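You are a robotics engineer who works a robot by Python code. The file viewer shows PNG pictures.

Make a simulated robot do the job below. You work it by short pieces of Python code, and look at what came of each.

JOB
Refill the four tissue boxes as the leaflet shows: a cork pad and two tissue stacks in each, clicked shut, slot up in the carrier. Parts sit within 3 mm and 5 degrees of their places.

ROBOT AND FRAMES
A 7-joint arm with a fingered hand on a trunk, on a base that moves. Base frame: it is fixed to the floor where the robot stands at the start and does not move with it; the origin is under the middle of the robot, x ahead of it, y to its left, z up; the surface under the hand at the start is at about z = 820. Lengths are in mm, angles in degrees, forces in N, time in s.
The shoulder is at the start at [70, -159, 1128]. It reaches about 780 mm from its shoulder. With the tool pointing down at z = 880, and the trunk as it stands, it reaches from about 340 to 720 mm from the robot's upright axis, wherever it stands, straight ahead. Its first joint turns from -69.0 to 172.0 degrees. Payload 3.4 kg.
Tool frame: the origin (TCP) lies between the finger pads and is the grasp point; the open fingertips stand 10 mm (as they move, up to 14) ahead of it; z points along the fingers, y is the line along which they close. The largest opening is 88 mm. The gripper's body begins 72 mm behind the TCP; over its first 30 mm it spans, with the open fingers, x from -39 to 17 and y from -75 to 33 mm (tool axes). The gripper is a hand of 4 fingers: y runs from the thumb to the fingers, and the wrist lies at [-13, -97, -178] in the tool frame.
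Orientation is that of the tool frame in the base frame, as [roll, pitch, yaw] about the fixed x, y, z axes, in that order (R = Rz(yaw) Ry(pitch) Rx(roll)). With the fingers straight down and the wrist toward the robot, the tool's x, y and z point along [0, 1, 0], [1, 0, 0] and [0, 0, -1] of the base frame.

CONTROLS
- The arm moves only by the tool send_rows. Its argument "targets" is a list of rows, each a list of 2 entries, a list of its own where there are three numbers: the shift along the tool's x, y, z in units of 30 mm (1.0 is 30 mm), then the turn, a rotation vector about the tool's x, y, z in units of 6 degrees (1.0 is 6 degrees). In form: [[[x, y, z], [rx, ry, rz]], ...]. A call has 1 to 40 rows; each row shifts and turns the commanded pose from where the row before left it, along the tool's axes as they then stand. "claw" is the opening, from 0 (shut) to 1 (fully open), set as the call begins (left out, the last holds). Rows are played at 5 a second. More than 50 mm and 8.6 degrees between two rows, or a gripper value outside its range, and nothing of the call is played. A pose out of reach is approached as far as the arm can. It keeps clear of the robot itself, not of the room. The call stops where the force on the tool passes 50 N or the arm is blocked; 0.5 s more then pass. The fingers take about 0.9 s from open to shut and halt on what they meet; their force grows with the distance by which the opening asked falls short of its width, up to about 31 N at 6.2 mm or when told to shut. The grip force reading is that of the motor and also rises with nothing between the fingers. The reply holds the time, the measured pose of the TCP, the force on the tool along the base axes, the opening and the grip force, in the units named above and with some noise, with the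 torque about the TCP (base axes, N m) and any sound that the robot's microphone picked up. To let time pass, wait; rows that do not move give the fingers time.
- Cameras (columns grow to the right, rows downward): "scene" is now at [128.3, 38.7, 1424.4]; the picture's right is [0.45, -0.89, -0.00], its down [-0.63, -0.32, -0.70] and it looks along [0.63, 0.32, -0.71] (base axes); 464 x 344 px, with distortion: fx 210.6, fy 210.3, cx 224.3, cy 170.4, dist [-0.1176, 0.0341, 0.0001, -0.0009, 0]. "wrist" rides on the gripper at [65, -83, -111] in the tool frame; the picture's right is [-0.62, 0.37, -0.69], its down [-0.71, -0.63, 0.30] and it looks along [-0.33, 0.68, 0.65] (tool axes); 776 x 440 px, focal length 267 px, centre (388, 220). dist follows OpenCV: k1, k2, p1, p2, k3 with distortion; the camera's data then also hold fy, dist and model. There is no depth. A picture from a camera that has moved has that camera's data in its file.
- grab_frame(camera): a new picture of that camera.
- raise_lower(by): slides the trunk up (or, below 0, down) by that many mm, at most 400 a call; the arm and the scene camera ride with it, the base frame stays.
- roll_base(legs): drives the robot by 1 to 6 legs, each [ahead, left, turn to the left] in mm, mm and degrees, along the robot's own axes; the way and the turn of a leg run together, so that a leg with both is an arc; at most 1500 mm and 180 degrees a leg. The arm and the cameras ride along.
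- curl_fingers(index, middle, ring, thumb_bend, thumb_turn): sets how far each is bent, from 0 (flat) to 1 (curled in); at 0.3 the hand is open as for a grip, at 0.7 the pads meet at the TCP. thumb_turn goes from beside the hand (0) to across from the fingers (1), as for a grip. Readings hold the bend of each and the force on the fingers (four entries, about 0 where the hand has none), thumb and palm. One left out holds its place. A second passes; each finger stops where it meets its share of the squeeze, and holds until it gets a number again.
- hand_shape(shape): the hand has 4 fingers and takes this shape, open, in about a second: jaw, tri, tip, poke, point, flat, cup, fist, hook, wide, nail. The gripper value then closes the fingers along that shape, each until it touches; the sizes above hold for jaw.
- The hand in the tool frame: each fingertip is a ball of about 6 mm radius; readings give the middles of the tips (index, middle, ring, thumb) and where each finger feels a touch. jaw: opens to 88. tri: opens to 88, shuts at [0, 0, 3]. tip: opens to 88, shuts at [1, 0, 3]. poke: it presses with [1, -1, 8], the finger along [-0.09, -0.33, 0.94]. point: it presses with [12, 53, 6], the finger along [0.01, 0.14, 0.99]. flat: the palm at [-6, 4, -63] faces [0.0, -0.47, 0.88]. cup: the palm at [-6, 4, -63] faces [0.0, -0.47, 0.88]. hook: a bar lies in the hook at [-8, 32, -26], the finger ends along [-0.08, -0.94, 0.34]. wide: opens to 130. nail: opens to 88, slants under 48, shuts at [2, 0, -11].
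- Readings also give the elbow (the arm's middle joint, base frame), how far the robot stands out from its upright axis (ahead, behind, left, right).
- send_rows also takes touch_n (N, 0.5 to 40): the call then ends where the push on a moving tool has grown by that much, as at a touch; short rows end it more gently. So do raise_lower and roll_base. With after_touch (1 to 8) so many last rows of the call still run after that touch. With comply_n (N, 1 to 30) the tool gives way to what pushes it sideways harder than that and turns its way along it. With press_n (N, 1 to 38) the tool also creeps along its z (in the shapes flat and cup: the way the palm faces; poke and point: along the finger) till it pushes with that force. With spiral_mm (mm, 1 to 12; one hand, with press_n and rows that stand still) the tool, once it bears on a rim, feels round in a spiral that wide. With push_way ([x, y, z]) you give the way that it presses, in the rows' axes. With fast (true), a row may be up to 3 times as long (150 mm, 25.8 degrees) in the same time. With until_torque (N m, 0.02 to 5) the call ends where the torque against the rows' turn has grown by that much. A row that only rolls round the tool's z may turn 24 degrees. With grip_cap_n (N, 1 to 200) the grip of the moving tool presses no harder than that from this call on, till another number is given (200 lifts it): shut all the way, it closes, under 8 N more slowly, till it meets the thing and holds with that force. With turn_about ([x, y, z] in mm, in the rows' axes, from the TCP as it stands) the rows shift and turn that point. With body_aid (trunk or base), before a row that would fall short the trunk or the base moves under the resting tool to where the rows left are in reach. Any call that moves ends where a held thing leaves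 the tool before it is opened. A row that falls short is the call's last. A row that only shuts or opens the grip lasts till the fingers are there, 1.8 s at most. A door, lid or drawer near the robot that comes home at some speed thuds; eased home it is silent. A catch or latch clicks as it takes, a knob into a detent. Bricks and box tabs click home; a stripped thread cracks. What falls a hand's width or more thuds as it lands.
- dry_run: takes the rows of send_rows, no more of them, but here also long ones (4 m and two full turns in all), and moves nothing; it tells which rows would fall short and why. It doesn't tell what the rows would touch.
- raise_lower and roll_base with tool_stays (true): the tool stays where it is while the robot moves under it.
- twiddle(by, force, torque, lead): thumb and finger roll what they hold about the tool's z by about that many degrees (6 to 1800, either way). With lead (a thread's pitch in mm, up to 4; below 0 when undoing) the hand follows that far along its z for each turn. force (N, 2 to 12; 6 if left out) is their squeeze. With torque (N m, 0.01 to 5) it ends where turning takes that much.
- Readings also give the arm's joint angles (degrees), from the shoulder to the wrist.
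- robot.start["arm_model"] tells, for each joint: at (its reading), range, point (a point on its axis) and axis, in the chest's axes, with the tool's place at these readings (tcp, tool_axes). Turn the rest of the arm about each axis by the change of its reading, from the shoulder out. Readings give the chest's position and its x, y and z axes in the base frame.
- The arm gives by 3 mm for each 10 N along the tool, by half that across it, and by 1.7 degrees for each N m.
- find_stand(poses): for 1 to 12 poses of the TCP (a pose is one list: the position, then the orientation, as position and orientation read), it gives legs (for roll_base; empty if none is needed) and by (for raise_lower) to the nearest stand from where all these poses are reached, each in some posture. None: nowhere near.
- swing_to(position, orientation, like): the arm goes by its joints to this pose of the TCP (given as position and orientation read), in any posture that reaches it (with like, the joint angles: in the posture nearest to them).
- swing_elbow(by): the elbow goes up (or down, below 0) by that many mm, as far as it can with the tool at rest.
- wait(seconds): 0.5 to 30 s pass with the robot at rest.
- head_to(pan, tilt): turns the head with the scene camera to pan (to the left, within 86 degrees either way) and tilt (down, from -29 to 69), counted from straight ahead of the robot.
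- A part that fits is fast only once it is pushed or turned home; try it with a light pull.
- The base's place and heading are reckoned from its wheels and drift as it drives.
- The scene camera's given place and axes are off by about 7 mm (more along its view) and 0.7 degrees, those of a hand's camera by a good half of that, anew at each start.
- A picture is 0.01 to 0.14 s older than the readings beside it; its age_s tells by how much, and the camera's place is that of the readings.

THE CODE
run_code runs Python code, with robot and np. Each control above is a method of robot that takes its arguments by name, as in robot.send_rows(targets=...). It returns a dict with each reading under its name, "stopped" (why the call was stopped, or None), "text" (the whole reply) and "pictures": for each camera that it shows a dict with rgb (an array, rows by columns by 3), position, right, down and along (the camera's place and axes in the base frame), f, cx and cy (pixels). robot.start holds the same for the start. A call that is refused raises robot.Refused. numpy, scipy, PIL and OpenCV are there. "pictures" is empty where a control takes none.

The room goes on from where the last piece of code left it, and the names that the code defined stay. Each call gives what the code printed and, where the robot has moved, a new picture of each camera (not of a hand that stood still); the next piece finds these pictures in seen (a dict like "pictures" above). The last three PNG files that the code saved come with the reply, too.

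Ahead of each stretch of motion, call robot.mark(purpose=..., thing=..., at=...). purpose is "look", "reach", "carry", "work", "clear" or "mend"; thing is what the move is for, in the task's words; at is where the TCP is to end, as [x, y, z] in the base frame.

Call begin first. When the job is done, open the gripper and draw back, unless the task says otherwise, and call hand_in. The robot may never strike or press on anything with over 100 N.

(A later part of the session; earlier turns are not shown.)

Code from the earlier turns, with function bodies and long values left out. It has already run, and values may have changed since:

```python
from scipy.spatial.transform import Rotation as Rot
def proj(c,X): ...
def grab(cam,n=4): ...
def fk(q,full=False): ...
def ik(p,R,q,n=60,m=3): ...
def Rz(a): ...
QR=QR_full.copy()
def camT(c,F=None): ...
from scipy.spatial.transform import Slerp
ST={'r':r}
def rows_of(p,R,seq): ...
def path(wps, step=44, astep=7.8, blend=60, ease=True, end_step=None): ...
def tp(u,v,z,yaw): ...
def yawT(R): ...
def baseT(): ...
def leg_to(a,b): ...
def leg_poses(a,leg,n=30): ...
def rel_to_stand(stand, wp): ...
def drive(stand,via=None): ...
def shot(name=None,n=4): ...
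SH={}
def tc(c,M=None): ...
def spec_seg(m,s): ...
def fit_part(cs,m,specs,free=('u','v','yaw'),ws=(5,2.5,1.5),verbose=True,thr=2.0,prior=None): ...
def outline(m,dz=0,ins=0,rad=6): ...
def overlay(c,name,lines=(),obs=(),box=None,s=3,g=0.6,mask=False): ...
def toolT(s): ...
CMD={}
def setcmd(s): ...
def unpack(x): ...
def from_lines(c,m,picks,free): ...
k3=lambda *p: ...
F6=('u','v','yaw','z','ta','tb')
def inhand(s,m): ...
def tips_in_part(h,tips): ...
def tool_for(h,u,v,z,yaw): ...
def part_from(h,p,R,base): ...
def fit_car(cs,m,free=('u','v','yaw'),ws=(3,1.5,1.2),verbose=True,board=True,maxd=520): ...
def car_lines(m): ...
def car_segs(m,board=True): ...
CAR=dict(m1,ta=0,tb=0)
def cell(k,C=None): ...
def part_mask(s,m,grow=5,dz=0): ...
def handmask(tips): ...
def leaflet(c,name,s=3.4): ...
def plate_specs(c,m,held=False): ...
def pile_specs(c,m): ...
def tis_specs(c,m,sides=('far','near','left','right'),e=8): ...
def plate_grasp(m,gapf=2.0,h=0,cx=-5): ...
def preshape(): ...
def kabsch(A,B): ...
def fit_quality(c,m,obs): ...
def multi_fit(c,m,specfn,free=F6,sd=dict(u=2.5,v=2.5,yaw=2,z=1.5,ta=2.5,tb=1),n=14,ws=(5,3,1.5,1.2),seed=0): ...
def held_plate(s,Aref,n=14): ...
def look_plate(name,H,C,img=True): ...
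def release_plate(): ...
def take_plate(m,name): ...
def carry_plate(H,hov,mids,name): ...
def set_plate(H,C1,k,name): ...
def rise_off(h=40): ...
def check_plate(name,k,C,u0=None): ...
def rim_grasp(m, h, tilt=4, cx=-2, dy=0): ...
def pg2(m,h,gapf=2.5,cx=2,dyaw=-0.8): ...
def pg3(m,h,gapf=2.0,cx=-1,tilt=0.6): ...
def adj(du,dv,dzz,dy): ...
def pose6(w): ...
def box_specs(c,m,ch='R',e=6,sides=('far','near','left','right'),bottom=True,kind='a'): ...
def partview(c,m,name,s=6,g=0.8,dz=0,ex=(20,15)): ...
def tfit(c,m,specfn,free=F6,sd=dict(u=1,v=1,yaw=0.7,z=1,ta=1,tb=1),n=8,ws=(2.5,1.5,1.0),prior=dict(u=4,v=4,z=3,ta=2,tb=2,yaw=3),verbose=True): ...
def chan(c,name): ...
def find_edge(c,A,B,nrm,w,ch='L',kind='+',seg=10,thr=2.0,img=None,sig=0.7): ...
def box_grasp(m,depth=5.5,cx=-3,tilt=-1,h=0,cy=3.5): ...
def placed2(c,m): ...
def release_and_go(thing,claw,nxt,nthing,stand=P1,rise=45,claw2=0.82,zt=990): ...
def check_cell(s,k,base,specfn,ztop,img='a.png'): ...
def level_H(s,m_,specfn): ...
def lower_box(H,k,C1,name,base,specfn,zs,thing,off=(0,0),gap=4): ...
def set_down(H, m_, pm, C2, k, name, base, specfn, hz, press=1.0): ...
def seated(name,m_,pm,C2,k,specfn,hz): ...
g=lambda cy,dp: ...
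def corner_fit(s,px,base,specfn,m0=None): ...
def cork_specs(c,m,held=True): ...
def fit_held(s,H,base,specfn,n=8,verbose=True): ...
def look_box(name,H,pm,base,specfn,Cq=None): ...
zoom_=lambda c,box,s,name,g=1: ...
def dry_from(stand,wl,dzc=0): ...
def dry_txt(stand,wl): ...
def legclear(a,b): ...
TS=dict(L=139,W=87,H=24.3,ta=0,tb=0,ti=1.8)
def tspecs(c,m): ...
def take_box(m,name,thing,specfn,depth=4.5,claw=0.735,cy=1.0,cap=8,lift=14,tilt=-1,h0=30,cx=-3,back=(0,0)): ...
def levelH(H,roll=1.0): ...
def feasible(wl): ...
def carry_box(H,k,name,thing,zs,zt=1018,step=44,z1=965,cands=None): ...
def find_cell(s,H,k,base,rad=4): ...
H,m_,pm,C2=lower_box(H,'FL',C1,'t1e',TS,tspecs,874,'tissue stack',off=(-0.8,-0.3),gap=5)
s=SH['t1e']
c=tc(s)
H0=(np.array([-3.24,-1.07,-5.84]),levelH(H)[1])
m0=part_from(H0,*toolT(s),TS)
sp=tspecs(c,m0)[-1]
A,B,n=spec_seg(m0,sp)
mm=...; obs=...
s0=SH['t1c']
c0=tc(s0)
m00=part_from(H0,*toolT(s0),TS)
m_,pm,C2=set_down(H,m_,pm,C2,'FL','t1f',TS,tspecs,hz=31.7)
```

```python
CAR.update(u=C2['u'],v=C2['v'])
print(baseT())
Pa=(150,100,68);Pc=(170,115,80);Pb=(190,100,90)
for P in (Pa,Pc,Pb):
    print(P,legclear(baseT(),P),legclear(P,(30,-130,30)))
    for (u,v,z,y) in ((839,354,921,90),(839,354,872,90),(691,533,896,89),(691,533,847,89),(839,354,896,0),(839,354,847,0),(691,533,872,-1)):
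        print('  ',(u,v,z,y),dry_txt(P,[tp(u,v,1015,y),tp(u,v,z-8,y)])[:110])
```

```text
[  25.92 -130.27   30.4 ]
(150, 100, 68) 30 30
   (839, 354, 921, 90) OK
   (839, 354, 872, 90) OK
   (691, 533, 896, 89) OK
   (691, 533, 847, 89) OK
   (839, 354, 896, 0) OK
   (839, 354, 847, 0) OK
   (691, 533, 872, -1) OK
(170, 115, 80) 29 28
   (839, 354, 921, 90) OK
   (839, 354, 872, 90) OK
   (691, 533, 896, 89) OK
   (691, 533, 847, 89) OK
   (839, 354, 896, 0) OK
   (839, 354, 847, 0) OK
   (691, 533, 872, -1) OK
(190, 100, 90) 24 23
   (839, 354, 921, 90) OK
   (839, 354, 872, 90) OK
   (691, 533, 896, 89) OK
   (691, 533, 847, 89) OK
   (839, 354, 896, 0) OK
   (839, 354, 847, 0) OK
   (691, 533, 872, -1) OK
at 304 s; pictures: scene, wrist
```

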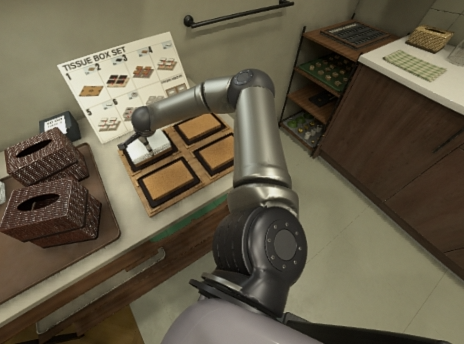

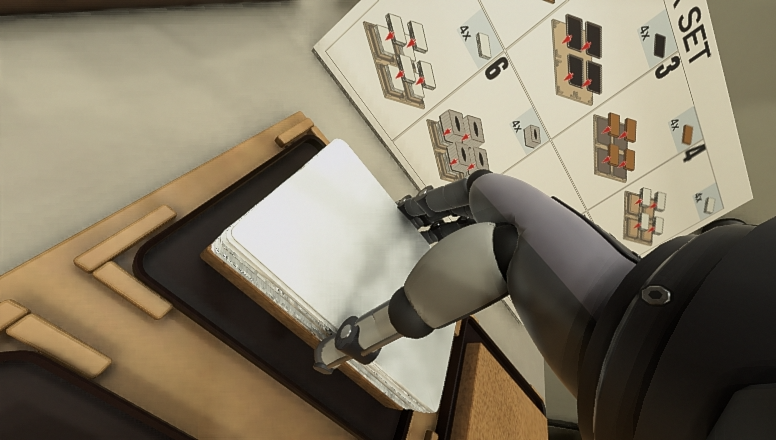

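```python
def sweep(a,b,wq):
    # tool pose wq holds at stand b; print its way from a to b
    leg=leg_to(a,b);out=[]
    for q in leg_poses(a,leg):
        Rr=Rz(q[2]-b[2]);p=Rr@(wq[0]-np.array([b[0],b[1],0]))+np.array([q[0],q[1],0]);R=Rr@wq[1]
        pts=[p+R@np.array(x) for x in ((0,62,0),(70,44,0),(-70,44,0),(70,-44,0),(-70,-44,0))]
        out.append((round(p[0]),round(p[1]),round(max(x[0] for x in pts))))
    return out
for P in (Pa,Pc,Pb):
    o=sweep(baseT(),P,tp(839,354,1015,90));print(P,o[::max(1,len(o)//8)])
o=sweep(baseT(),Pa,tp(839,354,1015,0));print(o[::max(1,len(o)//8)])
sc=grab('scene') if False else None
```

```text
(150, 100, 68) [(727, -349, 809), (760, -282, 842), (788, -212, 870), (811, -141, 893), (830, -68, 911), (843, 5, 923), (851, 80, 930), (855, 155, 932), (853, 230, 928), (846, 305, 918)]
(170, 115, 80) [(642, -485, 720), (695, -410, 776), (741, -331, 823), (781, -247, 863), (812, -161, 895), (836, -72, 918), (852, 18, 932), (859, 110, 938), (858, 202, 934), (849, 294, 922)]
(190, 100, 90) [(573, -561, 647), (644, -486, 721), (705, -403, 785), (758, -314, 839), (800, -220, 883), (833, -122, 915), (854, -22, 936), (865, 81, 944), (864, 184, 941), (853, 287, 926)]
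[(727, -349, 804), (760, -282, 835), (788, -212, 861), (811, -141, 881), (830, -68, 897), (843, 5, 907), (851, 80, 912), (855, 155, 916), (853, 230, 915), (846, 305, 908)]
at 304 s; pictures: none, as the robot has not moved
```

```python
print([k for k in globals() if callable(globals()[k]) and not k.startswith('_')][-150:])
sc=camT(grab('scene'));w=tc(SH['t1f'])
def ray_(c,px):
    from scipy.optimize import least_squares
    f=lambda x:proj(c,c['position']+500*(c['along']+x[0]*c['right']+x[1]*c['down']))[0]-np.array(px)
    x=least_squares(f,[0,0]).x;d=c['along']+x[0]*c['right']+x[1]*c['down'];return c['position'],d/np.linalg.norm(d)
def tri_(rs):
    A=sum(np.eye(3)-np.outer(d,d) for p,d in rs);b=sum((np.eye(3)-np.outer(d,d))@p for p,d in rs);X=np.linalg.solve(A,b)
    return X,[np.linalg.norm(np.cross(X-p,d)) for p,d in rs]
print(tri_([ray_(sc,(171,30)),ray_(w,(752,200))]),tri_([ray_(sc,(102,143)),ray_(w,(312,50))]))
```

```text
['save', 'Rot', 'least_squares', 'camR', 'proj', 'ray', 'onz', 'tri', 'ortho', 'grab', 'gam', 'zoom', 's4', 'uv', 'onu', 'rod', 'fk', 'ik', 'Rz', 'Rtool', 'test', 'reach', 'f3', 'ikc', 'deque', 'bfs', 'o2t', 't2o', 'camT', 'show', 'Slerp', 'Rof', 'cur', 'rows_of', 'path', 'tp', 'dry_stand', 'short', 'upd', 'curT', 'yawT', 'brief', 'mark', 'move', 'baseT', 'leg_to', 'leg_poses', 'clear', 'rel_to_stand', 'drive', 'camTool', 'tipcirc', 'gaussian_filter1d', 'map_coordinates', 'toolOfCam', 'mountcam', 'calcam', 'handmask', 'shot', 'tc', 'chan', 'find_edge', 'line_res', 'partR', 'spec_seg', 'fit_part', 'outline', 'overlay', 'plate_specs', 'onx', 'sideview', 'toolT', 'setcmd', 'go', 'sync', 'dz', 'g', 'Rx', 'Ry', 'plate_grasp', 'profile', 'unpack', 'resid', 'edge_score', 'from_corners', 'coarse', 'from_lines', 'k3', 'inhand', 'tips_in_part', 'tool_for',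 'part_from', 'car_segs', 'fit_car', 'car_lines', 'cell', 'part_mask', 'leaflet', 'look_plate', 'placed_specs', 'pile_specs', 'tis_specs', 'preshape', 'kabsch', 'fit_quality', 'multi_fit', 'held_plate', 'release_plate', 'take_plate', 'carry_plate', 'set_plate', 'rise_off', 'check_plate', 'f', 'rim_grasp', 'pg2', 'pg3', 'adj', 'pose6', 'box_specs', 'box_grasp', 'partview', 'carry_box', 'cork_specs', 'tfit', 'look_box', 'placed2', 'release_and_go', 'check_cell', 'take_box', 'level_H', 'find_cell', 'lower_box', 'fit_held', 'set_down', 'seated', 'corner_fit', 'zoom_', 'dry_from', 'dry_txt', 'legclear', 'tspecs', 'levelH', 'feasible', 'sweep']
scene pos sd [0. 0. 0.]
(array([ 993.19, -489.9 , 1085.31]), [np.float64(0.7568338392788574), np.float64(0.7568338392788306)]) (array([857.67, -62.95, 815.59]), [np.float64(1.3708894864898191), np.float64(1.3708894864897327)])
at 304 s; pictures: none, as the robot has not moved
```

```python
def go_pick(nxt,P,name,thing='tissue stack',claw=0.73,claw2=0.75,zt=1015):
    r=release_and_go(thing,claw,nxt,'tissue stack',stand=P,claw2=claw2,zt=zt)
    s=shot(name+'0')
    r=drive(P)
    s=shot(name);setcmd(s);c=tc(s)
    m,obs=tfit(c,dict(TS,u=nxt[0],v=nxt[1],z=nxt[2],yaw=nxt[3]),tspecs,free=('u','v','yaw'),n=30,sd=dict(u=5,v=5,yaw=2),ws=(4,2,1.2),prior=dict(u=10,v=10,yaw=5))
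    overlay(c,'a.png',[outline(m,rad=2),outline(m,24.4,rad=2)],obs,s=4,g=1.2)
    return m
m=go_pick((839,354,921,90),Pa,'t2a')
```

```text
t 306.0 TCP [ 693.93 -207.25  913.1 ] yaw 0.5 tilt [0.8  0.01] F [-0.1, 0.3, -0.2] T [-0.01, 0.01, 0.02] gap 94.9 grip 0.0 stop None
  bend [0.29, 0.28, 0.27, 0.38, 0.97] ff [0.1, 0.1, 0.0, 0.0, 0.0, 0.0] tips [[5.0, 52.5, -0.1], [-8.9, 52.7, 1.8], [-24.3, 53.7, -1.9], [-0.1, -53.4, 0.1]]
   ["joints allow a turn about the tool's z of: [120.0, -30.0]"]
[ 726.79 -349.42 1015.  ] 52.39999999999999
Traceback (most recent call last):
  File "code163", line 9, in <module>
    m=go_pick((839,354,921,90),Pa,'t2a')
  File "code163", line 2, in go_pick
    r=release_and_go(thing,claw,nxt,'tissue stack',stand=P,claw2=claw2,zt=zt)
  File "code126", line 10, in release_and_go
    r=go([(np.r_[p0[:2]+0.12*(w[0][:2]-p0[:2]),zt-5],R0),w],claw=claw2,blend=70)
  File "code24", line 15, in go
    if 'every row' not in d['text']: raise RuntimeError('dry run: '+d['text'])
                                     ^^^^^^^^^^^^^^^^^^^^^^^^^^^^^^^^^^^^^^^^^
RuntimeError: dry run: would fall short: row 7, 8, 9, 10, 11 (row 7: joint 7 at its end (1 is at the shoulder); short by 20.0 mm and 8.0 degrees; another posture of the arm reaches the last pose; with body_aid the robot looks for a place from which the rows are in reach)
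fingertips at the last pose, as now bent (base frame): [[810.0, -90.0, 1013.0], [823.0, -95.0, 1011.0], [838.0, -100.0, 1015.0], [775.0, -190.0, 1014.0]]
at 306 s; pictures: scene, wrist
```

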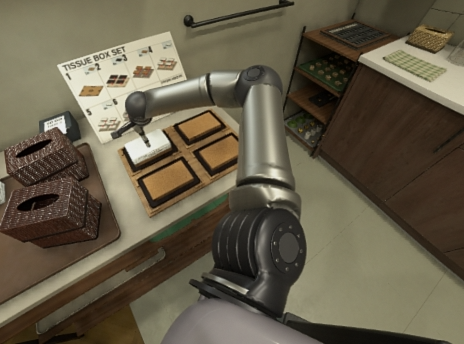

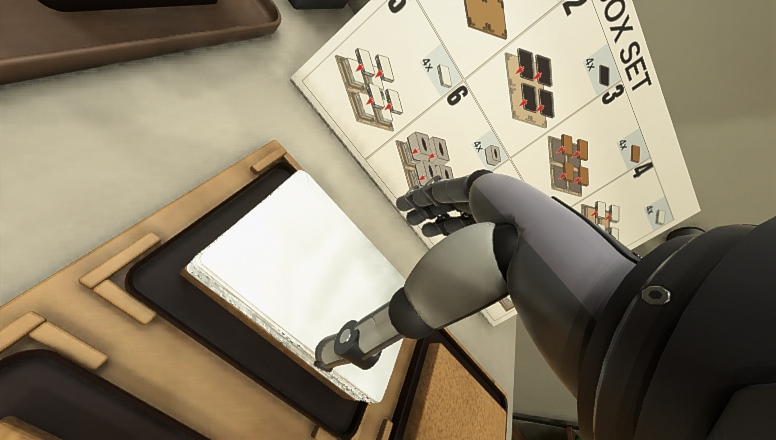

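```python
s=shot('t1g');m1,p1=check_cell(s,'FL',TS,tspecs,874)
def pickplan(P,nxt,zt=1015,z1=None):
    p0=CMD['p'].copy();R0=CMD['R']
    w=rel_to_stand(P,tp(nxt[0],nxt[1],zt,nxt[3]))
    wl=[(np.r_[p0[:2]+0.12*(w[0][:2]-p0[:2]),zt-5],R0),w]
    ext=[rel_to_stand(P,tp(nxt[0]+a,nxt[1]+b,nxt[2]-8,nxt[3]+y)) for a,b,y in((0,0,0),(10,10,3),(-10,-10,-3))]
    return wl,ext
for P in (Pa,(160,105,74),Pc,Pb,(195,90,90)):
    wl,ext=pickplan(P,(839,354,921,90));ok,t=feasible(wl+ext);print(P,ok,t[:200])
```

```text
{'L': 139.3, 'W': 87.4, 'H': 24.4, 'ta': 0, 'tb': 0, 'ti': 1.0, 'u': 690.43, 'v': -209.01, 'z': 874, 'yaw': 0.07}
    far/- n11 0.76±0.03 | near/- n10 0.11±0.46 | near/f n9 -0.40±0.31 | left/- n7 0.02±0.35
   inliers 18
{'L': 171.4, 'W': 126.9, 'H': 11, 'h': 7.9, 't': 2.3, 'b': 1.75, 'Hv': 9.2, 'u': 690.07, 'v': -209.87, 'z': 842, 'yaw': -0.47, 'ta': 0, 'tb': 0}
    near/- n15 -0.02±0.03 | left/+ n7 -0.01±0.02 | near/+ n11 0.01±0.02
   inliers 33
offset from plate 0.3548653289363983 0.864627868818701 0.5406272077245344
(150, 100, 68) False would fall short: row 4, 5, 6, 7, 8, 9 (row 4: joint 7 at its end (1 is at the shoulder); short by 7.0 mm and 3.0 degrees; another posture of the arm reaches the last pose; with body_aid the robot loo
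(160, 105, 74) False would fall short: row 4, 5, 6, 7, 8, 9 (row 4: joint 7 at its end (1 is at the shoulder); short by 10.0 mm and 2.0 degrees; another posture of the arm reaches the last pose; with body_aid the robot lo
(170, 115, 80) False would fall short: row 4, 5, 6, 7, 8 (row 4: joint 7 at its end (1 is at the shoulder); short by 38.0 mm and 6.0 degrees; another posture of the arm reaches the last pose; with body_aid the robot looks
(190, 100, 90) False would fall short: row 5, 6, 7, 8, 9, 10 (row 5: joint 7 at its end (1 is at the shoulder); short by 34.0 mm and 3.0 degrees; another posture of the arm reaches the last pose; with body_aid the robot l
(195, 90, 90) False would fall short: row 4, 5, 6, 7, 8, 9 (row 4: joint 7 at its end (1 is at the shoulder); short by 6.0 mm and 1.0 degrees; another posture of the arm reaches the last pose; with body_aid the robot loo
at 306 s; pictures: scene, wrist
```

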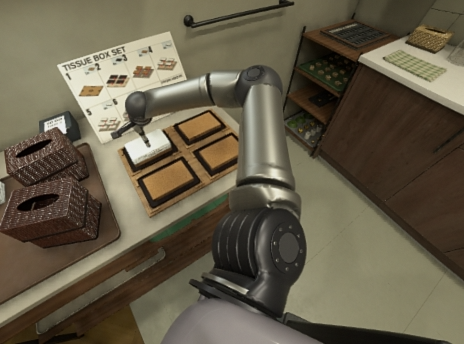

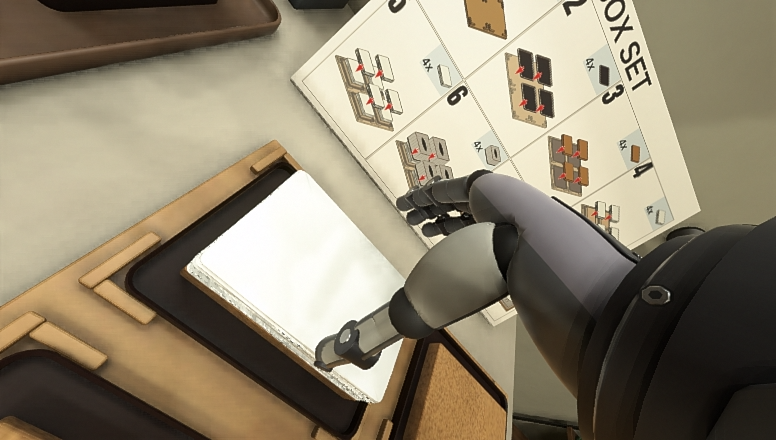

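```python
r=ST['r'];print(r['text']);print(robot.start['arm_model'])
for P in (Pa,Pc,Pb):
    print(P,dry_txt(P,[tp(839,354,1015,90),tp(839,354,913,90)]),'|',dry_txt(P,[tp(691,533,1015,90),tp(691,533,888,90)]))
```

```text
time: 306.0
position: [724.1, -13.0, 913.1]
orientation: [179.2, 0.0, 106.1]
wrist_force: [-0.1, 0.3, -0.2]
ft_torque: [-0.01, 0.01, 0.02]
finger_gap: 94.9
finger_force: 0.0
shape: wide
bend: [0.29, 0.28, 0.27, 0.38, 0.97]
finger forces: [0.1, 0.1, 0.0, 0.0, 0.0, 0.0]
fingertips: [[5.0, 52.5, -0.1], [-8.9, 52.7, 1.8], [-24.3, 53.7, -1.9], [-0.1, -53.4, 0.1]]
joint angles: [128.9, 70.8, 35.5, 95.4, 64.9, 50.2, -114.8]
elbow: [478.7, -285.8, 1174.8]
joints allow a turn about the tool's z of: [120.0, -30.0]
trunk travel left (down, up): [-748.0, 92.0]
robot x, y, heading: [60.0, -118.5, 46.0]
stands out: [594.0, 248.0, 255.0, 486.0]
chest position: [61.8, -119.6, 1124.5]
chest axes: [[0.695, 0.719, -0.0004], [-0.719, 0.695, 0.0018], [0.0016, -0.001, 1.0]]
head pan, tilt: [-65.0, 54.9]
{'at': [143.15, 4.42, 72.58, 92.01, 106.13, 73.93, -97.11], 'range': [[-66.0, 170.0], [-23.0, 147.0], [-147.0, 147.0], [2.0, 144.0], [-164.0, 164.0], [-115.0, 115.0], [-172.0, 172.0]], 'point': [[69.5, -91.7, 0.3], [69.5, -158.4, 0.4], [119.6, -164.8, 67.3], [244.7, -152.7, 220.2], [286.6, -64.8, 228.9], [338.8, 124.7, 199.3], [372.0, 124.7, 155.4]], 'axis': [[0.0, -1.0, 0.0003], [0.8005, -0.0002, -0.5993], [0.5976, -0.0768, 0.7981], [-0.75, 0.2987, 0.5902], [0.2625, 0.9534, -0.1489], [-0.7917, 0.1246, -0.5981], [0.6028, -0.0003, -0.7979]], 'slides': [False, False, False, False, False, False, False], 'tcp': [435.9, 137.3, 21.6], 'tool_axes': [[0.0008, 1.0, 0.0003], [1.0, -0.0008, 0.0012], [0.0012, 0.0003, -1.0]]}
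(150, 100, 68) would fall short: row 4, 5, 6, 7 (row 4: joint 7 at its end (1 is at the shoulder); short by 21.0 mm and 7.0 d | would fall short: row 5, 6, 7 (row 5: joint 7 at its end (1 is at the shoulder); short by 20.0 mm and 12.0 deg
(170, 115, 80) would fall short: row 4, 5, 6, 7 (row 4: joint 7 at its end (1 is at the shoulder); short by 34.0 mm and 5.0 d | would fall short: row 4, 5, 6 (row 4: joint 7 at its end (1 is at the shoulder); short by 8.0 mm and 5.0 degre
(190, 100, 90) would fall short: row 5, 6, 7, 8 (row 5: joint 7 at its end (1 is at the shoulder); short by 69.0 mm and 6.0 d | would fall short: row 4, 5, 6 (row 4: joint 7 at its end (1 is at the shoulder); short by 20.0 mm and 4.0 degr
at 306 s; pictures: scene, wrist
```

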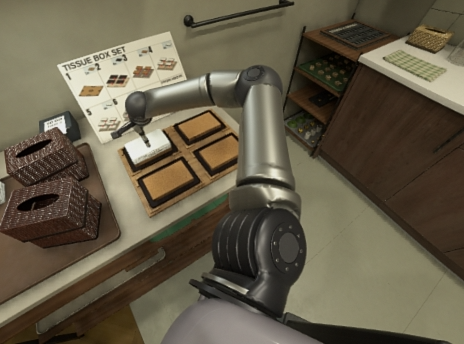

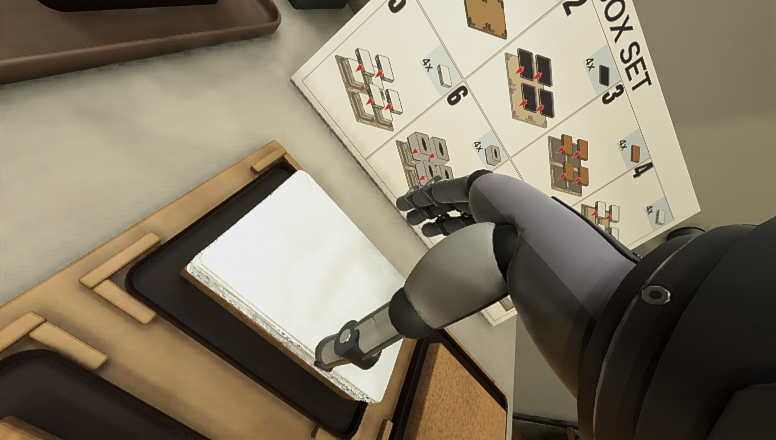

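```python
for k in ('t1a','t1b','t1c','t1d','t1e','t1f','t1g'):
    if k in SH: r_=SH[k]['r'];print(k,r_['joint angles'],r_['elbow'],r_['chest position'],r_["joints allow a turn about the tool's z of"])
def chestpose(stand,wp,zc=1124.5):
    Rr=Rz(-stand[2]);p=Rr@(wp[0]-np.array([stand[0],stand[1],0]))-np.array([1.5,-2,zc]);return p,Rr@wp[1]
q=np.array(ST['r']['joint angles']);print(fk(q)[0],chestpose(baseT(),(CMD['p'],CMD['R']))[0])
def manifold(p,R,n=60):
    rg=np.random.default_rng(1);S=[]
    for i in range(n):
        qq,e=ik(p,R,q+rg.normal(size=7)*35,m=0)
        if e<0.5:
            ps=fk(qq,True)[2];S.append(np.r_[qq,ps[3]])
    S=np.array(S);return S[np.argsort(S[:,9])] if len(S) else S
np.set_printoptions(precision=1,suppress=True,linewidth=160)
for P in (Pa,Pb):
    S=manifold(*chestpose(P,tp(839,354,1015,90)));print(P);print(S[::max(1,len(S)//10)])
S=manifold(*chestpose(baseT(),(CMD['p'],CMD['R'])));print(S[::max(1,len(S)//12)])
```

```text
Traceback (most recent call last):
  File "code166", line 2, in <module>
    if k in SH: r_=SH[k]['r'];print(k,r_['joint angles'],r_['elbow'],r_['chest position'],r_["joints allow a turn about the tool's z of"])
                                                                                          ~~^^^^^^^^^^^^^^^^^^^^^^^^^^^^^^^^^^^^^^^^^^^^^
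KeyError: "joints allow a turn about the tool's z of"
at 306 s; pictures: none, as the robot has not moved
```

```python
for k in SH:
    r_=SH[k]['r']
    if k[0] in 'tk' and 'joint angles' in r_: print(k,r_['joint angles'],r_['elbow'],r_['chest position'][2],round(yawT(toolT(SH[k])[1])),r_['robot x, y, heading'][2])
def chestpose(stand,wp,zc=1124.5):
    Rr=Rz(-stand[2]);p=Rr@(wp[0]-np.array([stand[0],stand[1],0]))-np.array([1.5,-2,zc]);return p,Rr@wp[1]
q=np.array(ST['r']['joint angles']);print(fk(q)[0],chestpose(baseT(),(CMD['p'],CMD['R']))[0])
def manifold(p,R,n=60):
    rg=np.random.default_rng(1);S=[]
    for i in range(n):
        qq,e=ik(p,R,q+rg.normal(size=7)*35,m=0)
        if e<0.5:
            ps=fk(qq,True)[2];S.append(np.r_[qq,ps[3]])
    S=np.array(S);return S[np.argsort(S[:,9])] if len(S) else S
np.set_printoptions(precision=1,suppress=True,linewidth=160)
for P in (Pa,Pb):
    S=manifold(*chestpose(P,tp(839,354,1015,90)));print(P);print(S[::max(1,len(S)//10)])
S=manifold(*chestpose(baseT(),(CMD['p'],CMD['R'])));print(S[::max(1,len(S)//12)])
np.set_printoptions(precision=2,suppress=True,linewidth=160)
```

```text
k1a [115.5, 26.6, 61.1, 85.8, 109.0, 39.3, -171.3] [481.7, 255.2, 1224.6] 1124.7 90 60.5
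k1b [108.7, 25.0, 50.2, 89.4, 92.0, 23.5, -154.1] [482.7, 266.7, 1193.1] 1124.7 86 60.5
k1c [111.4, 25.8, 51.7, 90.4, 94.5, 26.6, -155.4] [485.3, 261.1, 1204.6] 1124.7 86 60.5
k1d [155.6, 62.4, 33.9, 137.2, 76.6, 58.6, -107.0] [392.4, -364.5, 1247.1] 1125.4 0 15.8
k1e [147.6, 61.2, 29.7, 140.6, 61.4, 55.9, -96.6] [411.9, -358.7, 1237.6] 1125.0 0 15.8
k1f [147.6, 61.2, 29.7, 140.6, 61.4, 55.9, -96.6] [411.9, -358.7, 1237.6] 1125.0 0 15.8
k1g [118.7, 48.2, 34.3, 138.4, 33.1, 62.6, -60.9] [480.7, -298.8, 1203.2] 1125.2 -9 15.8
k1h [118.8, 48.2, 34.4, 138.4, 33.1, 62.6, -61.0] [483.2, -298.6, 1200.7] 1125.4 -9 15.8
k1i [124.3, 52.5, 27.4, 138.1, 31.1, 56.1, -72.0] [466.9, -319.7, 1206.2] 1125.3 -1 15.8
k1j [124.2, 52.4, 27.4, 138.1, 31.1, 56.1, -72.0] [466.9, -319.7, 1206.2] 1125.3 -1 15.8
k1k [123.9, 53.2, 26.9, 137.9, 29.6, 55.2, -72.0] [464.9, -325.2, 1203.1] 1125.4 -1 15.8
k1l [124.2, 53.6, 26.4, 137.6, 29.5, 54.6, -72.5] [463.3, -324.8, 1206.4] 1124.2 -1 15.8
k1m [124.7, 53.3, 26.1, 137.6, 29.8, 54.4, -72.3] [462.3, -321.7, 1204.3] 1124.2 -1 15.8
k1n [122.7, -0.3, 50.3, 74.7, 99.0, 79.6, -67.1] [479.4, -69.8, 1260.6] 1125.5 -49 15.8
k2a [122.7, -0.2, 50.3, 74.8, 98.9, 79.6, -67.1] [377.2, 315.2, 1261.8] 1125.2 -5 59.7
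k2b [109.3, -5.1, 43.4, 73.4, 90.7, 70.9, -56.1] [371.6, 346.5, 1195.5] 1125.2 -4 59.7
k2c [111.1, -4.5, 44.2, 74.3, 91.4, 71.8, -56.9] [372.8, 347.8, 1204.5] 1125.2 -4 59.7
k2d [141.0, 65.3, 33.1, 86.9, 99.8, 45.9, -164.9] [409.7, -362.8, 1212.5] 1124.8 0 15.7
k2e [118.0, 60.2, 29.4, 83.6, 91.5, 20.9, -154.2] [449.1, -343.1, 1174.3] 1124.8 0 15.7
k2f [118.0, 60.3, 29.1, 83.8, 90.9, 20.5, -153.5] [448.9, -341.9, 1176.0] 1124.8 0 15.7
k2g [120.6, 26.6, 55.3, 89.6, 109.4, 36.4, -165.5] [499.9, -190.5, 1244.8] 1124.6 41 15.7
k3a [120.6, 26.7, 55.4, 89.7, 109.4, 36.3, -165.5] [484.1, 244.1, 1244.3] 1124.4 86 59.7
k3b [109.5, 18.6, 42.1, 88.6, 87.4, 15.7, -144.3] [469.1, 285.4, 1194.8] 1126.7 86 59.7
k3c [110.8, 19.4, 43.1, 89.4, 90.1, 17.2, -146.9] [471.4, 282.2, 1204.1] 1126.5 86 59.7
k3d [141.6, 35.3, 31.3, 103.6, 90.2, 38.6, -117.4] [459.5, -252.8, 1297.7] 1126.4 1 16.9
k3e [119.6, 34.0, 28.7, 103.1, 50.8, 31.9, -83.0] [510.3, -233.5, 1223.3] 1126.4 0 16.9
k3f [119.1, 33.9, 28.8, 102.9, 50.2, 31.9, -82.6] [509.9, -230.3, 1223.5] 1126.4 0 16.9
k3g [125.9, -5.4, 42.7, 72.8, 107.2, 74.4, -68.4] [474.9, -44.4, 1271.9] 1125.7 -48 16.9
k4a [126.1, -5.3, 42.7, 73.1, 107.2, 74.3, -68.4] [352.8, 316.1, 1270.5] 1124.8 -5 60.1
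k4a2 [110.1, -10.4, 35.3, 70.3, 98.2, 64.9, -57.0] [347.3, 353.4, 1198.8] 1125.6 -4 60.0
k4b [107.5, -10.5, 33.9, 68.5, 96.4, 63.2, -56.7] [349.8, 354.2, 1186.1] 1125.5 -4 60.0
k4c [110.6, -10.0, 35.4, 70.8, 97.4, 64.6, -57.0] [346.4, 352.3, 1201.0] 1125.5 -4 60.0
k4d [151.5, 111.5, 53.0, 124.6, 74.1, 82.5, -163.8] [303.0, -418.2, 1044.4] 1124.9 1 16.6
k4e [138.3, 118.2, 35.8, 121.6, 57.4, 55.9, -164.6] [266.4, -416.6, 1022.6] 1125.1 1 16.7
k4f [138.0, 118.3, 35.2, 121.2, 57.0, 55.1, -164.7] [264.1, -414.6, 1021.0] 1125.1 1 16.7
k4g [121.8, 40.1, 48.1, 70.7, 81.7, 81.4, -85.9] [491.0, -252.6, 1227.9] 1125.0 -68 16.7
t1a [121.9, 40.2, 48.1, 70.7, 81.7, 81.5, -86.0] [476.5, 369.5, 1227.9] 1124.9 -2 82.4
t1b [111.3, 37.7, 45.3, 71.9, 77.4, 72.5, -75.8] [472.4, 389.9, 1185.3] 1125.7 -1 82.4
t1c [112.9, 37.8, 45.6, 72.3, 78.1, 73.8, -76.8] [471.5, 388.6, 1197.2] 1125.7 -1 82.4
t1d [138.2, 70.8, 42.2, 94.4, 73.4, 62.9, -125.5] [470.8, -292.5, 1196.4] 1124.5 1 46.0
t1e [122.6, 69.2, 35.0, 94.0, 60.7, 45.1, -109.3] [482.6, -281.6, 1166.9] 1124.5 0 46.0
t1f [121.7, 68.8, 34.9, 93.7, 59.9, 44.3, -108.3] [485.3, -276.5, 1167.5] 1124.6 0 46.0
t1g [128.9, 70.8, 35.5, 95.4, 64.9, 50.2, -114.8] [478.7, -285.8, 1174.8] 1124.5 0 46.0
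[ 536.26 -400.96 -210.78] [ 535.34 -399.91 -209.66]
(150, 100, 68)
[[ 127.5   70.4   43.8   43.9  136.3   70.2  121.8  171.4 -415.1   52.9]
 [ 134.9   66.5   25.5   43.9  -30.7  -67.4  -62.1  174.8 -409.9   69.1]
 [ 137.7   51.3  -14.6   43.9   13.6  -65.2  -77.9  203.8 -381.1  107.1]
 [ 125.4   36.8  -48.3   44.    60.9  -75.1  -91.6  252.8 -342.7  107.4]
 [ 127.    37.9  -45.1   44.    56.5  -73.7  -90.8  248.  -346.2  109.6]
 [ 137.    49.6  -18.4   44.1   18.7  -65.6  -79.7  208.2 -377.1  109.7]
 [ 127.4   38.3  -44.1   43.9   55.1  -73.3  -90.4  246.4 -347.3  110.1]
 [ 127.8   38.6  -43.3   44.    53.9  -72.9  -90.2  245.2 -348.2  110.6]
 [ 129.8   40.5  -38.8   43.9   47.6  -71.2  -88.6  238.3 -353.4  112.4]
 [ 130.2   40.8  -37.9   43.9   46.4  -70.8  -88.3  236.9 -354.4  112.7]
 [ 130.2   40.7  -38.1   44.    46.7  -70.9  -88.4  237.2 -354.1  112.7]
 [ 134.4   45.6  -27.    43.9   31.   -67.4  -83.8  220.5 -367.2  112.8]]
(190, 100, 90)
[[ 152.3  111.6   80.8   65.  -104.5  -99.1  -47.    37.7 -428.8  -69.7]
 [ 150.2   45.6  -81.6   65.    63.9  -75.1 -105.9  160.4 -377.8  150.8]
 [ 155.8   46.2  -79.6   65.    57.3  -71.8 -103.9  145.3 -379.6  156.4]
 [ 157.7   46.5  -78.9   65.    54.9  -70.7 -103.2  140.  -380.3  157.9]
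 [ 158.1   46.5  -78.8   65.    54.5  -70.5 -103.   139.  -380.5  158.2]
 [ 158.7   46.6  -78.6   65.    53.7  -70.2 -102.8  137.1 -380.8  158.6]
 [ 159.7   46.7  -78.3   65.    52.5  -69.6 -102.3  134.3 -381.1  159.2]
 [ 161.9   47.   -77.6   65.1   49.8  -68.5 -101.4  128.3 -381.9  160.4]
 [ 163.4   47.3  -77.    65.    47.9  -67.8 -100.6  124.1 -382.7  160.9]
 [  -6.8  131.   106.    65.    35.1  -63.4  -95.3   96.5 -387.3  161.2]
 [ 168.9   48.2  -75.3   65.    40.8  -65.2  -97.8  108.4 -385.2  161.8]]
[[  55.1   75.5  125.    95.9   52.3   67.1 -126.5  155.1 -423.3  -39.2]
 [  98.7   77.2   73.7   95.9   58.7   59.  -120.3  158.3 -425.1    6. ]
 [ 108.8   76.3   61.7   95.9   60.2   56.9 -118.9  159.8 -424.1   17. ]
 [ 119.8   74.3   48.2   95.9   62.2   54.  -117.   162.3 -421.9   31.7]
 [ 125.    72.8   41.3   95.9   63.4   52.2 -115.8  164.1 -420.    40.7]
 [ 130.6   70.5   33.6   95.9   65.1   49.7 -114.3  167.  -416.8   52.8]
 [ 133.    69.2   30.    95.9   66.    48.4 -113.5  168.7 -414.8   59.3]
 [ 135.8   67.2   25.3   95.9   67.2   46.3 -112.3  171.4 -411.4   68.5]
 [ 138.5   64.6   20.5   95.9   68.8   43.8 -110.9  174.9 -406.7   79.5]
 [ 141.7   59.8   13.3   95.9   71.5   39.3 -108.4  182.1 -396.7   98.3]
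 [ 143.9   51.8    4.5   95.9   75.8   31.8 -104.6  195.5 -376.7  125. ]
 [ 141.4   28.8  -14.1   95.8   90.     9.8  -97.3  242.  -299.2  172. ]]
at 306 s; pictures: none, as the robot has not moved
```

```python
def slerpR(R0,R1,f): return Slerp([0,1],Rot.from_matrix([R0,R1]))(f).as_matrix()
def dryw(wl,step=44,astep=7.8):
    seq=path([(CMD['p'],CMD['R'])]+wl,step,astep,60,True)
    rows=rows_of(CMD['p'],CMD['R'],seq)
    t=robot.dry_run(targets=rows[:40])['text'];return ('OK' if 'every row' in t else t[:90]),len(rows)
p0=CMD['p'].copy();R0=CMD['R']
for nxt in ((839,354,921,90),(691,533,896.6,89)):
  for P in (Pa,Pc,Pb,(170,30,90),(130,30,60)):
    w=rel_to_stand(P,tp(nxt[0],nxt[1],1015,nxt[3]));dn=rel_to_stand(P,tp(nxt[0],nxt[1],nxt[2]-6,nxt[3]))
    out=[]
    for zv,ft,fr in ((1010,0.12,0),(960,0.1,0.5),(950,0.0,1.0),(1010,0.9,0),(1060,0.5,0.3),(945,0.8,0.9)):
        out.append(dryw([(np.r_[p0[:2]+ft*(w[0][:2]-p0[:2]),zv],slerpR(R0,w[1],fr)),w,dn])[0][:34])
    print(nxt,P,legclear(baseT(),P),w[0].round(),round(yawT(w[1])),out)
```

```text
(839, 354, 921, 90) (150, 100, 68) 30 [ 727. -349. 1015.] 52 ['would fall short: row 6, 7, 8, 9, ', 'would fall short: row 5, 6, 7, 8 (', 'would fall short: row 6, 7, 8, 9, ', 'would fall short: row 7, 8, 9, 10,', 'would fall short: row 5, 6, 7, 8, ', 'would fall short: row 4, 5, 6, 7, ']
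(839, 354, 921, 90) (170, 115, 80) 29 [ 642. -485. 1015.] 40 ['would fall short: row 6, 7, 8, 9 (', 'would fall short: row 5, 6, 7, 8, ', 'would fall short: row 6, 7, 8, 9, ', 'would fall short: row 8, 9, 10, 11', 'would fall short: row 6, 7, 8, 9 (', 'would fall short: row 4, 5, 6, 7, ']
(839, 354, 921, 90) (190, 100, 90) 24 [ 573. -562. 1015.] 30 ['would fall short: row 7, 8, 9, 10,', 'would fall short: row 5, 6, 7, 8, ', 'would fall short: row 6, 7, 8, 9, ', 'would fall short: row 8, 9, 10, 11', 'would fall short: row 7, 8, 9, 10 ', 'OK']
(839, 354, 921, 90) (170, 30, 90) 46 [ 644. -543. 1015.] 30 ['would fall short: row 6, 7, 8, 9, ', 'would fall short: row 5, 6, 7, 8, ', 'would fall short: row 6, 7, 8, 9, ', 'would fall short: row 8, 9, 10, 11', 'would fall short: row 7, 8, 9, 10 ', 'would fall short: row 5, 6, 7, 8, ']
(839, 354, 921, 90) (130, 30, 60) 40 [ 802. -199. 1015.] 60 ['would fall short: row 7, 8, 9, 10,', 'would fall short: row 5, 6, 7, 8, ', 'would fall short: row 6, 7, 8, 9, ', 'would fall short: row 6, 7, 8, 9, ', 'would fall short: row 6, 7, 8, 9, ', 'would fall short: row 5, 6, 7, 8, ']
(691, 533, 896.6, 89) (150, 100, 68) 30 [ 719. -117. 1015.] 51 ['would fall short: row 8, 9, 10 (ro', 'would fall short: row 6, 7, 8 (row', 'would fall short: row 6, 7, 8 (row', 'would fall short: row 8, 9, 10 (ro', 'would fall short: row 7, 8, 9 (row', 'would fall short: row 6, 7, 8 (row']
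(691, 533, 896.6, 89) (170, 115, 80) 29 [ 682. -256. 1015.] 39 ['would fall short: row 7, 8 (row 7:', 'would fall short: row 5, 6 (row 5:', 'would fall short: row 6, 7, 8 (row', 'would fall short: row 8, 9 (row 8:', 'would fall short: row 7, 8 (row 7:', 'would fall short: row 5, 6, 7 (row']
(691, 533, 896.6, 89) (190, 100, 90) 24 [ 653. -343. 1015.] 29 ['would fall short: row 6, 7 (row 6:', 'would fall short: row 5, 6 (row 5:', 'would fall short: row 6, 7, 8 (row', 'would fall short: row 7, 8 (row 7:', 'would fall short: row 7, 8 (row 7:', 'would fall short: row 4, 5, 6 (row']
(691, 533, 896.6, 89) (170, 30, 90) 46 [ 723. -325. 1015.] 29 ['would fall short: row 6, 7 (row 6:', 'would fall short: row 4, 5 (row 4:', 'would fall short: row 6, 7, 8 (row', 'would fall short: row 7, 8 (row 7:', 'would fall short: row 6, 7 (row 6:', 'would fall short: row 4, 5, 6 (row']
(691, 533, 896.6, 89) (130, 30, 60) 40 [ 762.   30. 1015.] 59 ['would fall short: row 8, 9, 10, 11', 'would fall short: row 6, 7, 8, 9, ', 'would fall short: row 6, 7, 8, 9, ', 'would fall short: row 11, 12, 13, ', 'would fall short: row 8, 9, 10, 11', 'would fall short: row 6, 7, 8, 9, ']
at 306 s; pictures: scene, wrist
```

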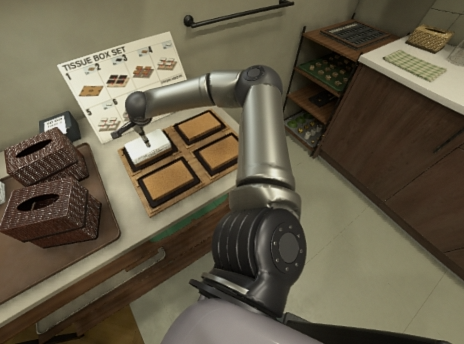

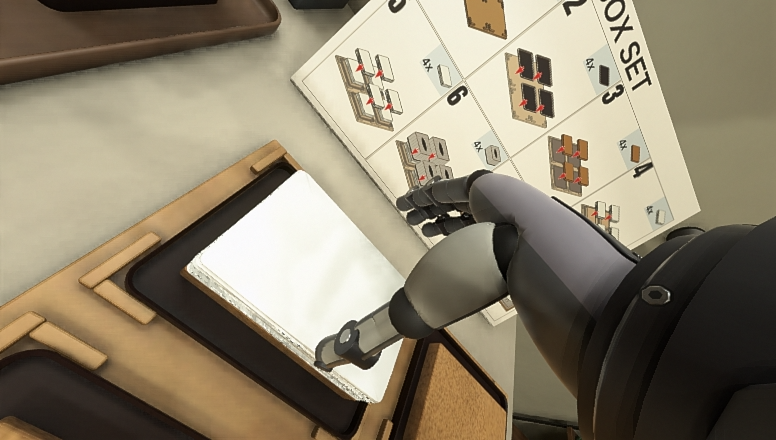

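```python
def manifold2(p,R,n=120):
    rg=np.random.default_rng(1);S=[]
    for i in range(n):
        q_=np.array([rg.uniform(90,160),rg.uniform(0,100),rg.uniform(-60,70),rg.uniform(40,130),rg.uniform(-160,160),rg.uniform(-100,100),rg.uniform(-160,160)])
        qq,e=ik(p,R,q_,m=0,n=40)
        if e<0.5 and qq[0]>60: S.append(np.r_[qq,fk(qq,True)[2][3],(np.minimum(qq-QR[:,0],QR[:,1]-qq)).min()])
    return np.array(S)
np.set_printoptions(precision=0,suppress=True,linewidth=160)
Q2=(30,-130,30)
tests=[(Q2,(691,-209,1015,0)),(Q2,(691,-209,870,0)),(Q2,(691,-418,870,0)),(Q2,(531,-418,870,0)),(Q2,(531,-209,870,0)),(Pa,(839,354,1015,90)),(Pa,(839,354,866,90)),(Pa,(691,533,1015,90)),(Pa,(691,533,841,90)),(Pa,(839,354,841,0)),(Pa,(691,533,866,0))]
for P,x in tests:
    S=manifold2(*chestpose(P,tp(*x)));print(P,x)
    for sg in (1,-1):
        T=S[S[:,5]*sg>0]
        if len(T):
            T=T[np.argsort(T[:,2])]
            for t_ in T[np.unique(np.linspace(0,len(T)-1,4).round().astype(int))]: print('    ',sg,t_)
np.set_printoptions(precision=2,suppress=True,linewidth=160)
```

```text
(30, -130, 30) (691, -209, 1015, 0)
     1 [ 130.  -11.  -54.   95. -100.   38.  128.  293. -126.  168.   12.]
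     1 [ 157.   31.  -12.   95.  122.   25. -134.  189. -306.  208.   13.]
     1 [ 138.   73.   45.   95.   74.   66. -126.  154. -419.   63.   32.]
     1 [  94.   77.   98.   95.   64.   76. -131.  161. -424.   10.   39.]
     -1 [ 121.  -16.  -65.   95.   90.  -48.  -53.  311. -104.  133.    7.]
     -1 [ 150.   13.  -26.   95.    6.  -16.   -3.  226. -232.  222.   20.]
     -1 [ 159.   41.   -4.   95.  -74.  -33.   54.  173. -342.  187.   11.]
     -1 [  96.   77.   95.   95. -115.  -76.   49.  160. -424.   12.   39.]
(30, -130, 30) (691, -209, 870, 0)
     1 [ 112.   -8.  -49.   95.  -67.   33.  104.  336. -139.   87.   15.]
     1 [ 131.   21.  -19.   95.   -1.    3.    3.  281. -267.  151.   39.]
     1 [ 134.   28.  -13.   95.   61.    8.  -66.  264. -297.  149.   36.]
     1 [  60.   76.  111.   95.   51.   60. -122.  157. -423.  -38.   36.]
     -1 [ 112.   -8.  -49.   95.  113.  -32.  -76.  336. -140.   88.   15.]
     -1 [ 134.   27.  -14.   95. -123.   -7.  119.  266. -293.  150.   36.]
     -1 [ 131.   63.   20.   95. -116.  -39.   76.  191. -402.   70.   39.]
     -1 [  64.   76.  107.   95. -128.  -60.   59.  158. -423.  -33.   36.]
(30, -130, 30) (691, -418, 870, 0)
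     1 [ 111.   23.  -58.   81.  -74.   45.   91.  306. -290.   75.   46.]
     1 [ 151.   57.  -30.   81.  164.    9.  160.  160. -400.  111.    0.]
     1 [ 167.   70.  -27.   81.  105.   20. -159.  112. -426.   74.    3.]
     1 [  62.   95.  101.   81.   81.   38. -157.   73. -439.    5.   15.]
     -1 [ 118.   28.  -52.   81.   99.  -38.  -92.  287. -308.   96.   51.]
     -1 [ 149.   55.  -31.   81.   -2.   -9.  -33.  167. -396.  114.   21.]
     -1 [ 165.   69.  -27.   81.  -72.  -19.   20.  116. -424.   79.    5.]
     -1 [  83.   95.   82.   81. -101.  -40.   23.   71. -440.   -4.   52.]
(30, -130, 30) (531, -418, 870, 0)
     1 [ 101.   10.  -70.  120.  -51.   75.   69.  337. -232.   44.   24.]
     1 [ 170.   42.  -62.  120.  -55.   18.   16.  116. -363.  188.    0.]
     1 [ 160.   37.  -60.  120.  -62.   25.   29.  155. -347.  191.   10.]
     1 [  74.  126.   82.  120.   64.   35. -140.  -67. -402.   36.   21.]
     -1 [ 116.   16.  -65.  120.  123.  -63. -120.  310. -259.  105.   24.]
     -1 [ 156.   35.  -60.  120.  117.  -29. -147.  171. -340.  190.   14.]
     -1 [ 141.  144.   60.  120. -129.  -76.    9.  -53. -343. -173.    3.]
     -1 [  80.  126.   80.  120. -117.  -39.   37.  -72. -400.   20.   21.]
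(30, -130, 30) (531, -209, 870, 0)
     1 [123. -23. -42. 135. -38.  44.  73. 304. -67. 126.   0.]
     1 [ 144.   10.  -24.  135.   -6.   28.   13.  252. -218.  206.    9.]
     1 [ 156.   40.  -18.  135.   30.   36.  -46.  178. -344.  181.    9.]
     1 [ 106.   97.   57.  135.   40.   69. -100.   63. -439.  -17.    9.]
     -1 [ 123.  -23.  -42.  135.  142.  -44. -107.  304.  -67.  127.    0.]
     -1 [ 169.   65.  -19.  135. -139.  -51.  104.  117. -415.  106.    1.]
     -1 [ 147.  109.   22.  135. -143.  -78.   69.   49. -427.  -80.    9.]
     -1 [  73.   96.   89.  135. -140.  -67.   83.   69. -440.   -0.    9.]
(150, 100, 68) (839, 354, 1015, 90)
     1 [ 106.   29.  -83.   44.  -73.   92.   86.  292. -319.   60.   23.]
     1 [ 129.   40.  -40.   44. -131.   72.   91.  240. -352.  112.   33.]
     1 [ 138.   62.   10.   44.  163.   65.  113.  181. -402.   84.    1.]
     1 [ 118.   73.   62.   44.  126.   73.  124.  171. -418.   39.   38.]
     -1 [  71.   43. -146.   44. -164. -107.  -67.  262. -359.  -41.    0.]
     -1 [ 139.   55.   -6.   44.    2.  -65.  -74.  195. -390.  100.   31.]
     -1 [ 133.   68.   32.   44.  -36.  -68.  -60.  173. -412.   63.   37.]
     -1 [  96.   74.   99.   44.  -70.  -78.  -53.  174. -419.   16.   37.]
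(150, 100, 68) (839, 354, 866, 90)
     1 [  90.   32.  -67.   43.  -70.   80.   77.  294. -328.  -10.   35.]
     1 [ 109.   47.  -24.   43. -127.   60.   80.  251. -370.   37.   37.]
     1 [ 105.   68.   36.   43.  164.   53.  104.  192. -411.   10.    0.]
     1 [  99.   70.   51.   43.  153.   55.  107.  185. -415.   -0.   11.]
     -1 [  99.   37.  -49.   43.   87.  -71. -104.  281. -343.   16.   41.]
     -1 [ 112.   61.   12.   43.    7.  -53.  -85.  209. -401.   27.   41.]
     -1 [ 105.   68.   37.   43.  -17.  -53.  -76.  191. -412.    9.   41.]
     -1 [  89.   72.   69.   43.  -38.  -56.  -69.  180. -417.  -12.   41.]
(150, 100, 68) (691, 533, 1015, 90)
     1 [ 117.   -3.  -60.   68.  -89.   71.   94.  326. -168.  115.   20.]
     1 [ 137.   23.  -14.   68. -148.   44.  111.  265. -273.  167.   16.]
     1 [ 131.   51.   32.   68.  140.   46.  150.  227. -365.  107.   22.]
     1 [ 111.   60.   70.   68.  112.   57.  161.  224. -388.   50.   11.]
     -1 [ 119.   -2.  -57.   68.   88.  -69.  -86.  322. -173.  122.   21.]
     -1 [ 138.   36.    5.   68.   -3.  -40.  -50.  243. -322.  150.   32.]
     -1 [ 127.   54.   42.   68.  -49.  -49.  -26.  225. -375.   91.   43.]
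     -1 [  75.   57.  129.   68.  -98.  -75.  -17.  239. -381.  -27.   18.]
(150, 100, 68) (691, 533, 841, 90)
     1 [  97.   -0.  -55.   65.  -71.   62.   81.  349. -180.   19.   23.]
     1 [ 114.   32.    0.   65. -143.   28.   96.  297. -307.   72.   21.]
     1 [ 104.   52.   40.   65.  143.   28.  140.  255. -368.   26.   21.]
     1 [  90.   58.   68.   65.  117.   36.  152.  240. -382.  -11.   20.]
     -1 [  99.    1.  -51.   65.  105.  -59. -100.  348. -186.   28.   24.]
     -1 [ 113.   39.   12.   65.   13.  -25.  -70.  283. -331.   62.   57.]
     -1 [ 100.   55.   49.   65.  -47.  -30.  -35.  249. -374.   14.   63.]
     -1 [  82.   59.   81.   65.  -71.  -39.  -25.  235. -384.  -26.   63.]
(150, 100, 68) (839, 354, 841, 0)
     1 [ 101.    8.  -54.   74. -107.   22.  170.  341. -221.   37.    2.]
     1 [ 112.   19.  -37.   74. -164.   11. -152.  318. -266.   78.    0.]
     1 [ 123.   59.   13.   74.   76.   43.  -87.  208. -396.   58.   47.]
     1 [  74.   76.   90.   74.   52.   64.  -99.  163. -422.  -26.   51.]
     -1 [  91.    3.  -68.   74.   91.  -32.  -13.  348. -199.   -4.   26.]
     -1 [ 113.   19.  -37.   74.   13.  -11.   30.  317. -267.   79.   42.]
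     -1 [ 123.   40.  -12.   74.  -78.  -25.   94.  260. -343.   93.   47.]
     -1 [  66.   75.  101.   74. -130.  -65.   80.  161. -422.  -35.   34.]
(150, 100, 68) (691, 533, 866, 0)
     1 [  97.  -22.  -62.   70. -129.   37. -141.  339.  -79.   18.    1.]
     1 [ 114.   -2.  -22.   70.  155.   30.  -96.  336. -159.   91.    9.]
     1 [ 114.   28.   23.   70.   92.   55.  -73.  310. -282.   79.   51.]
     1 [  79.   47.   92.   70.   48.   85.  -84.  278. -343.  -38.   30.]
     -1 [ 93. -23. -69.  70.  59. -39.  35. 338. -74.   4.   0.]
     -1 [ 113.   -5.  -27.   70.  -14.  -29.   77.  337. -145.   85.   18.]
     -1 [ 115.   25.   17.   70.  -82.  -52.  107.  314. -268.   86.   48.]
     -1 [  87.   46.   79.   70. -125.  -81.   99.  282. -341.  -16.   34.]
at 306 s; pictures: none, as the robot has not moved
```

```python
def chest2T(stand,p,zc=1124.5): return Rz(stand[2])@(p+np.array([1.5,-2,zc]))+np.array([stand[0],stand[1],0])
B=baseT();q=np.array(ST['r']['joint angles'])
qa,e=ik(*chestpose(B,(np.r_[CMD['p'][:2],1015],CMD['R'])),q);print(qa,e)
for P in (Pa,Pc,Pb):
  for like in ([133,68,32,44,-36,-68,-60],[138,51,-14,44,14,-65,-78]):
    qb,e=ik(*chestpose(P,tp(839,354,1015,90)),like);print(P,qb.round(),e)
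    for q_ in (q,qa):
        print('   ',[tuple(chest2T(B,fk(q_+(qb-q_)*f)[0]).round().astype(int).tolist()) for f in np.linspace(0,1,9)])
```

```text
[ 141.44   71.11   39.     94.78   74.54   62.8  -125.55] 0.004455450572857719
(150, 100, 68) [133.  68.  32.  44. -36. -68. -61.] 0.038271007108908364
    [(694, -206, 914), (759, -207, 959), (800, -207, 1007), (818, -207, 1045), (819, -209, 1065), (808, -221, 1065), (789, -248, 1051), (762, -292, 1031), (727, -349, 1015)]
    [(692, -205, 1015), (764, -217, 1055), (810, -225, 1099), (832, -227, 1132), (834, -225, 1143), (823, -229, 1129), (802, -248, 1094), (770, -289, 1051), (727, -349, 1015)]
(150, 100, 68) [138.  51. -15.  44.  14. -65. -78.] 0.08840727898097393
    [(694, -206, 914), (741, -216, 923), (776, -226, 937), (798, -237, 953), (806, -248, 968), (801, -263, 979), (785, -284, 988), (760, -313, 998), (727, -349, 1015)]
    [(692, -205, 1015), (749, -219, 1016), (792, -234, 1024), (819, -246, 1033), (829, -255, 1037), (823, -265, 1035), (803, -282, 1025), (770, -310, 1016), (727, -349, 1015)]
(170, 115, 80) [167. 102.  51.  59. -92. -91. -48.] 0.16336464416436908
    [(694, -206, 914), (771, -205, 1012), (798, -212, 1108), (791, -224, 1173), (771, -247, 1194), (750, -285, 1175), (728, -342, 1129), (695, -414, 1072), (641, -485, 1015)]
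    [(692, -205, 1015), (772, -223, 1107), (801, -243, 1201), (793, -259, 1263), (771, -273, 1275), (752, -298, 1239), (734, -345, 1171), (701, -412, 1089), (641, -485, 1015)]
(170, 115, 80) [166.  52. -52.  59.  22. -62. -87.] 0.20638241229592422
    [(694, -206, 914), (729, -222, 915), (755, -244, 923), (770, -271, 934), (772, -302, 947), (760, -339, 960), (735, -383, 975), (695, -433, 992), (641, -485, 1015)]
    [(692, -205, 1015), (739, -225, 1008), (773, -249, 1006), (793, -277, 1008), (796, -307, 1009), (783, -341, 1008), (753, -383, 1005), (705, -432, 1006), (641, -485, 1015)]
(190, 100, 90) [ 161.  112.   78.   65. -110. -102.  -48.] 0.03671898064356685
    [(694, -206, 914), (772, -197, 1031), (791, -204, 1147), (770, -225, 1221), (741, -260, 1241), (719, -317, 1215), (695, -397, 1159), (650, -488, 1088), (573, -561, 1015)]
    [(692, -205, 1015), (773, -218, 1127), (790, -241, 1241), (766, -264, 1311), (734, -290, 1321), (715, -332, 1277), (697, -401, 1197), (655, -487, 1103), (573, -561, 1015)]
(190, 100, 90) [166.  48. -76.  65.  44. -66. -99.] 0.11929753545044029
    [(694, -206, 914), (715, -227, 894), (730, -260, 883), (736, -301, 882), (731, -351, 891), (714, -404, 910), (682, -460, 937), (635, -514, 972), (573, -561, 1015)]
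    [(692, -205, 1015), (728, -226, 985), (752, -259, 963), (763, -302, 950), (760, -351, 945), (739, -405, 948), (701, -460, 960), (646, -514, 982), (573, -561, 1015)]
at 306 s; pictures: none, as the robot has not moved
```

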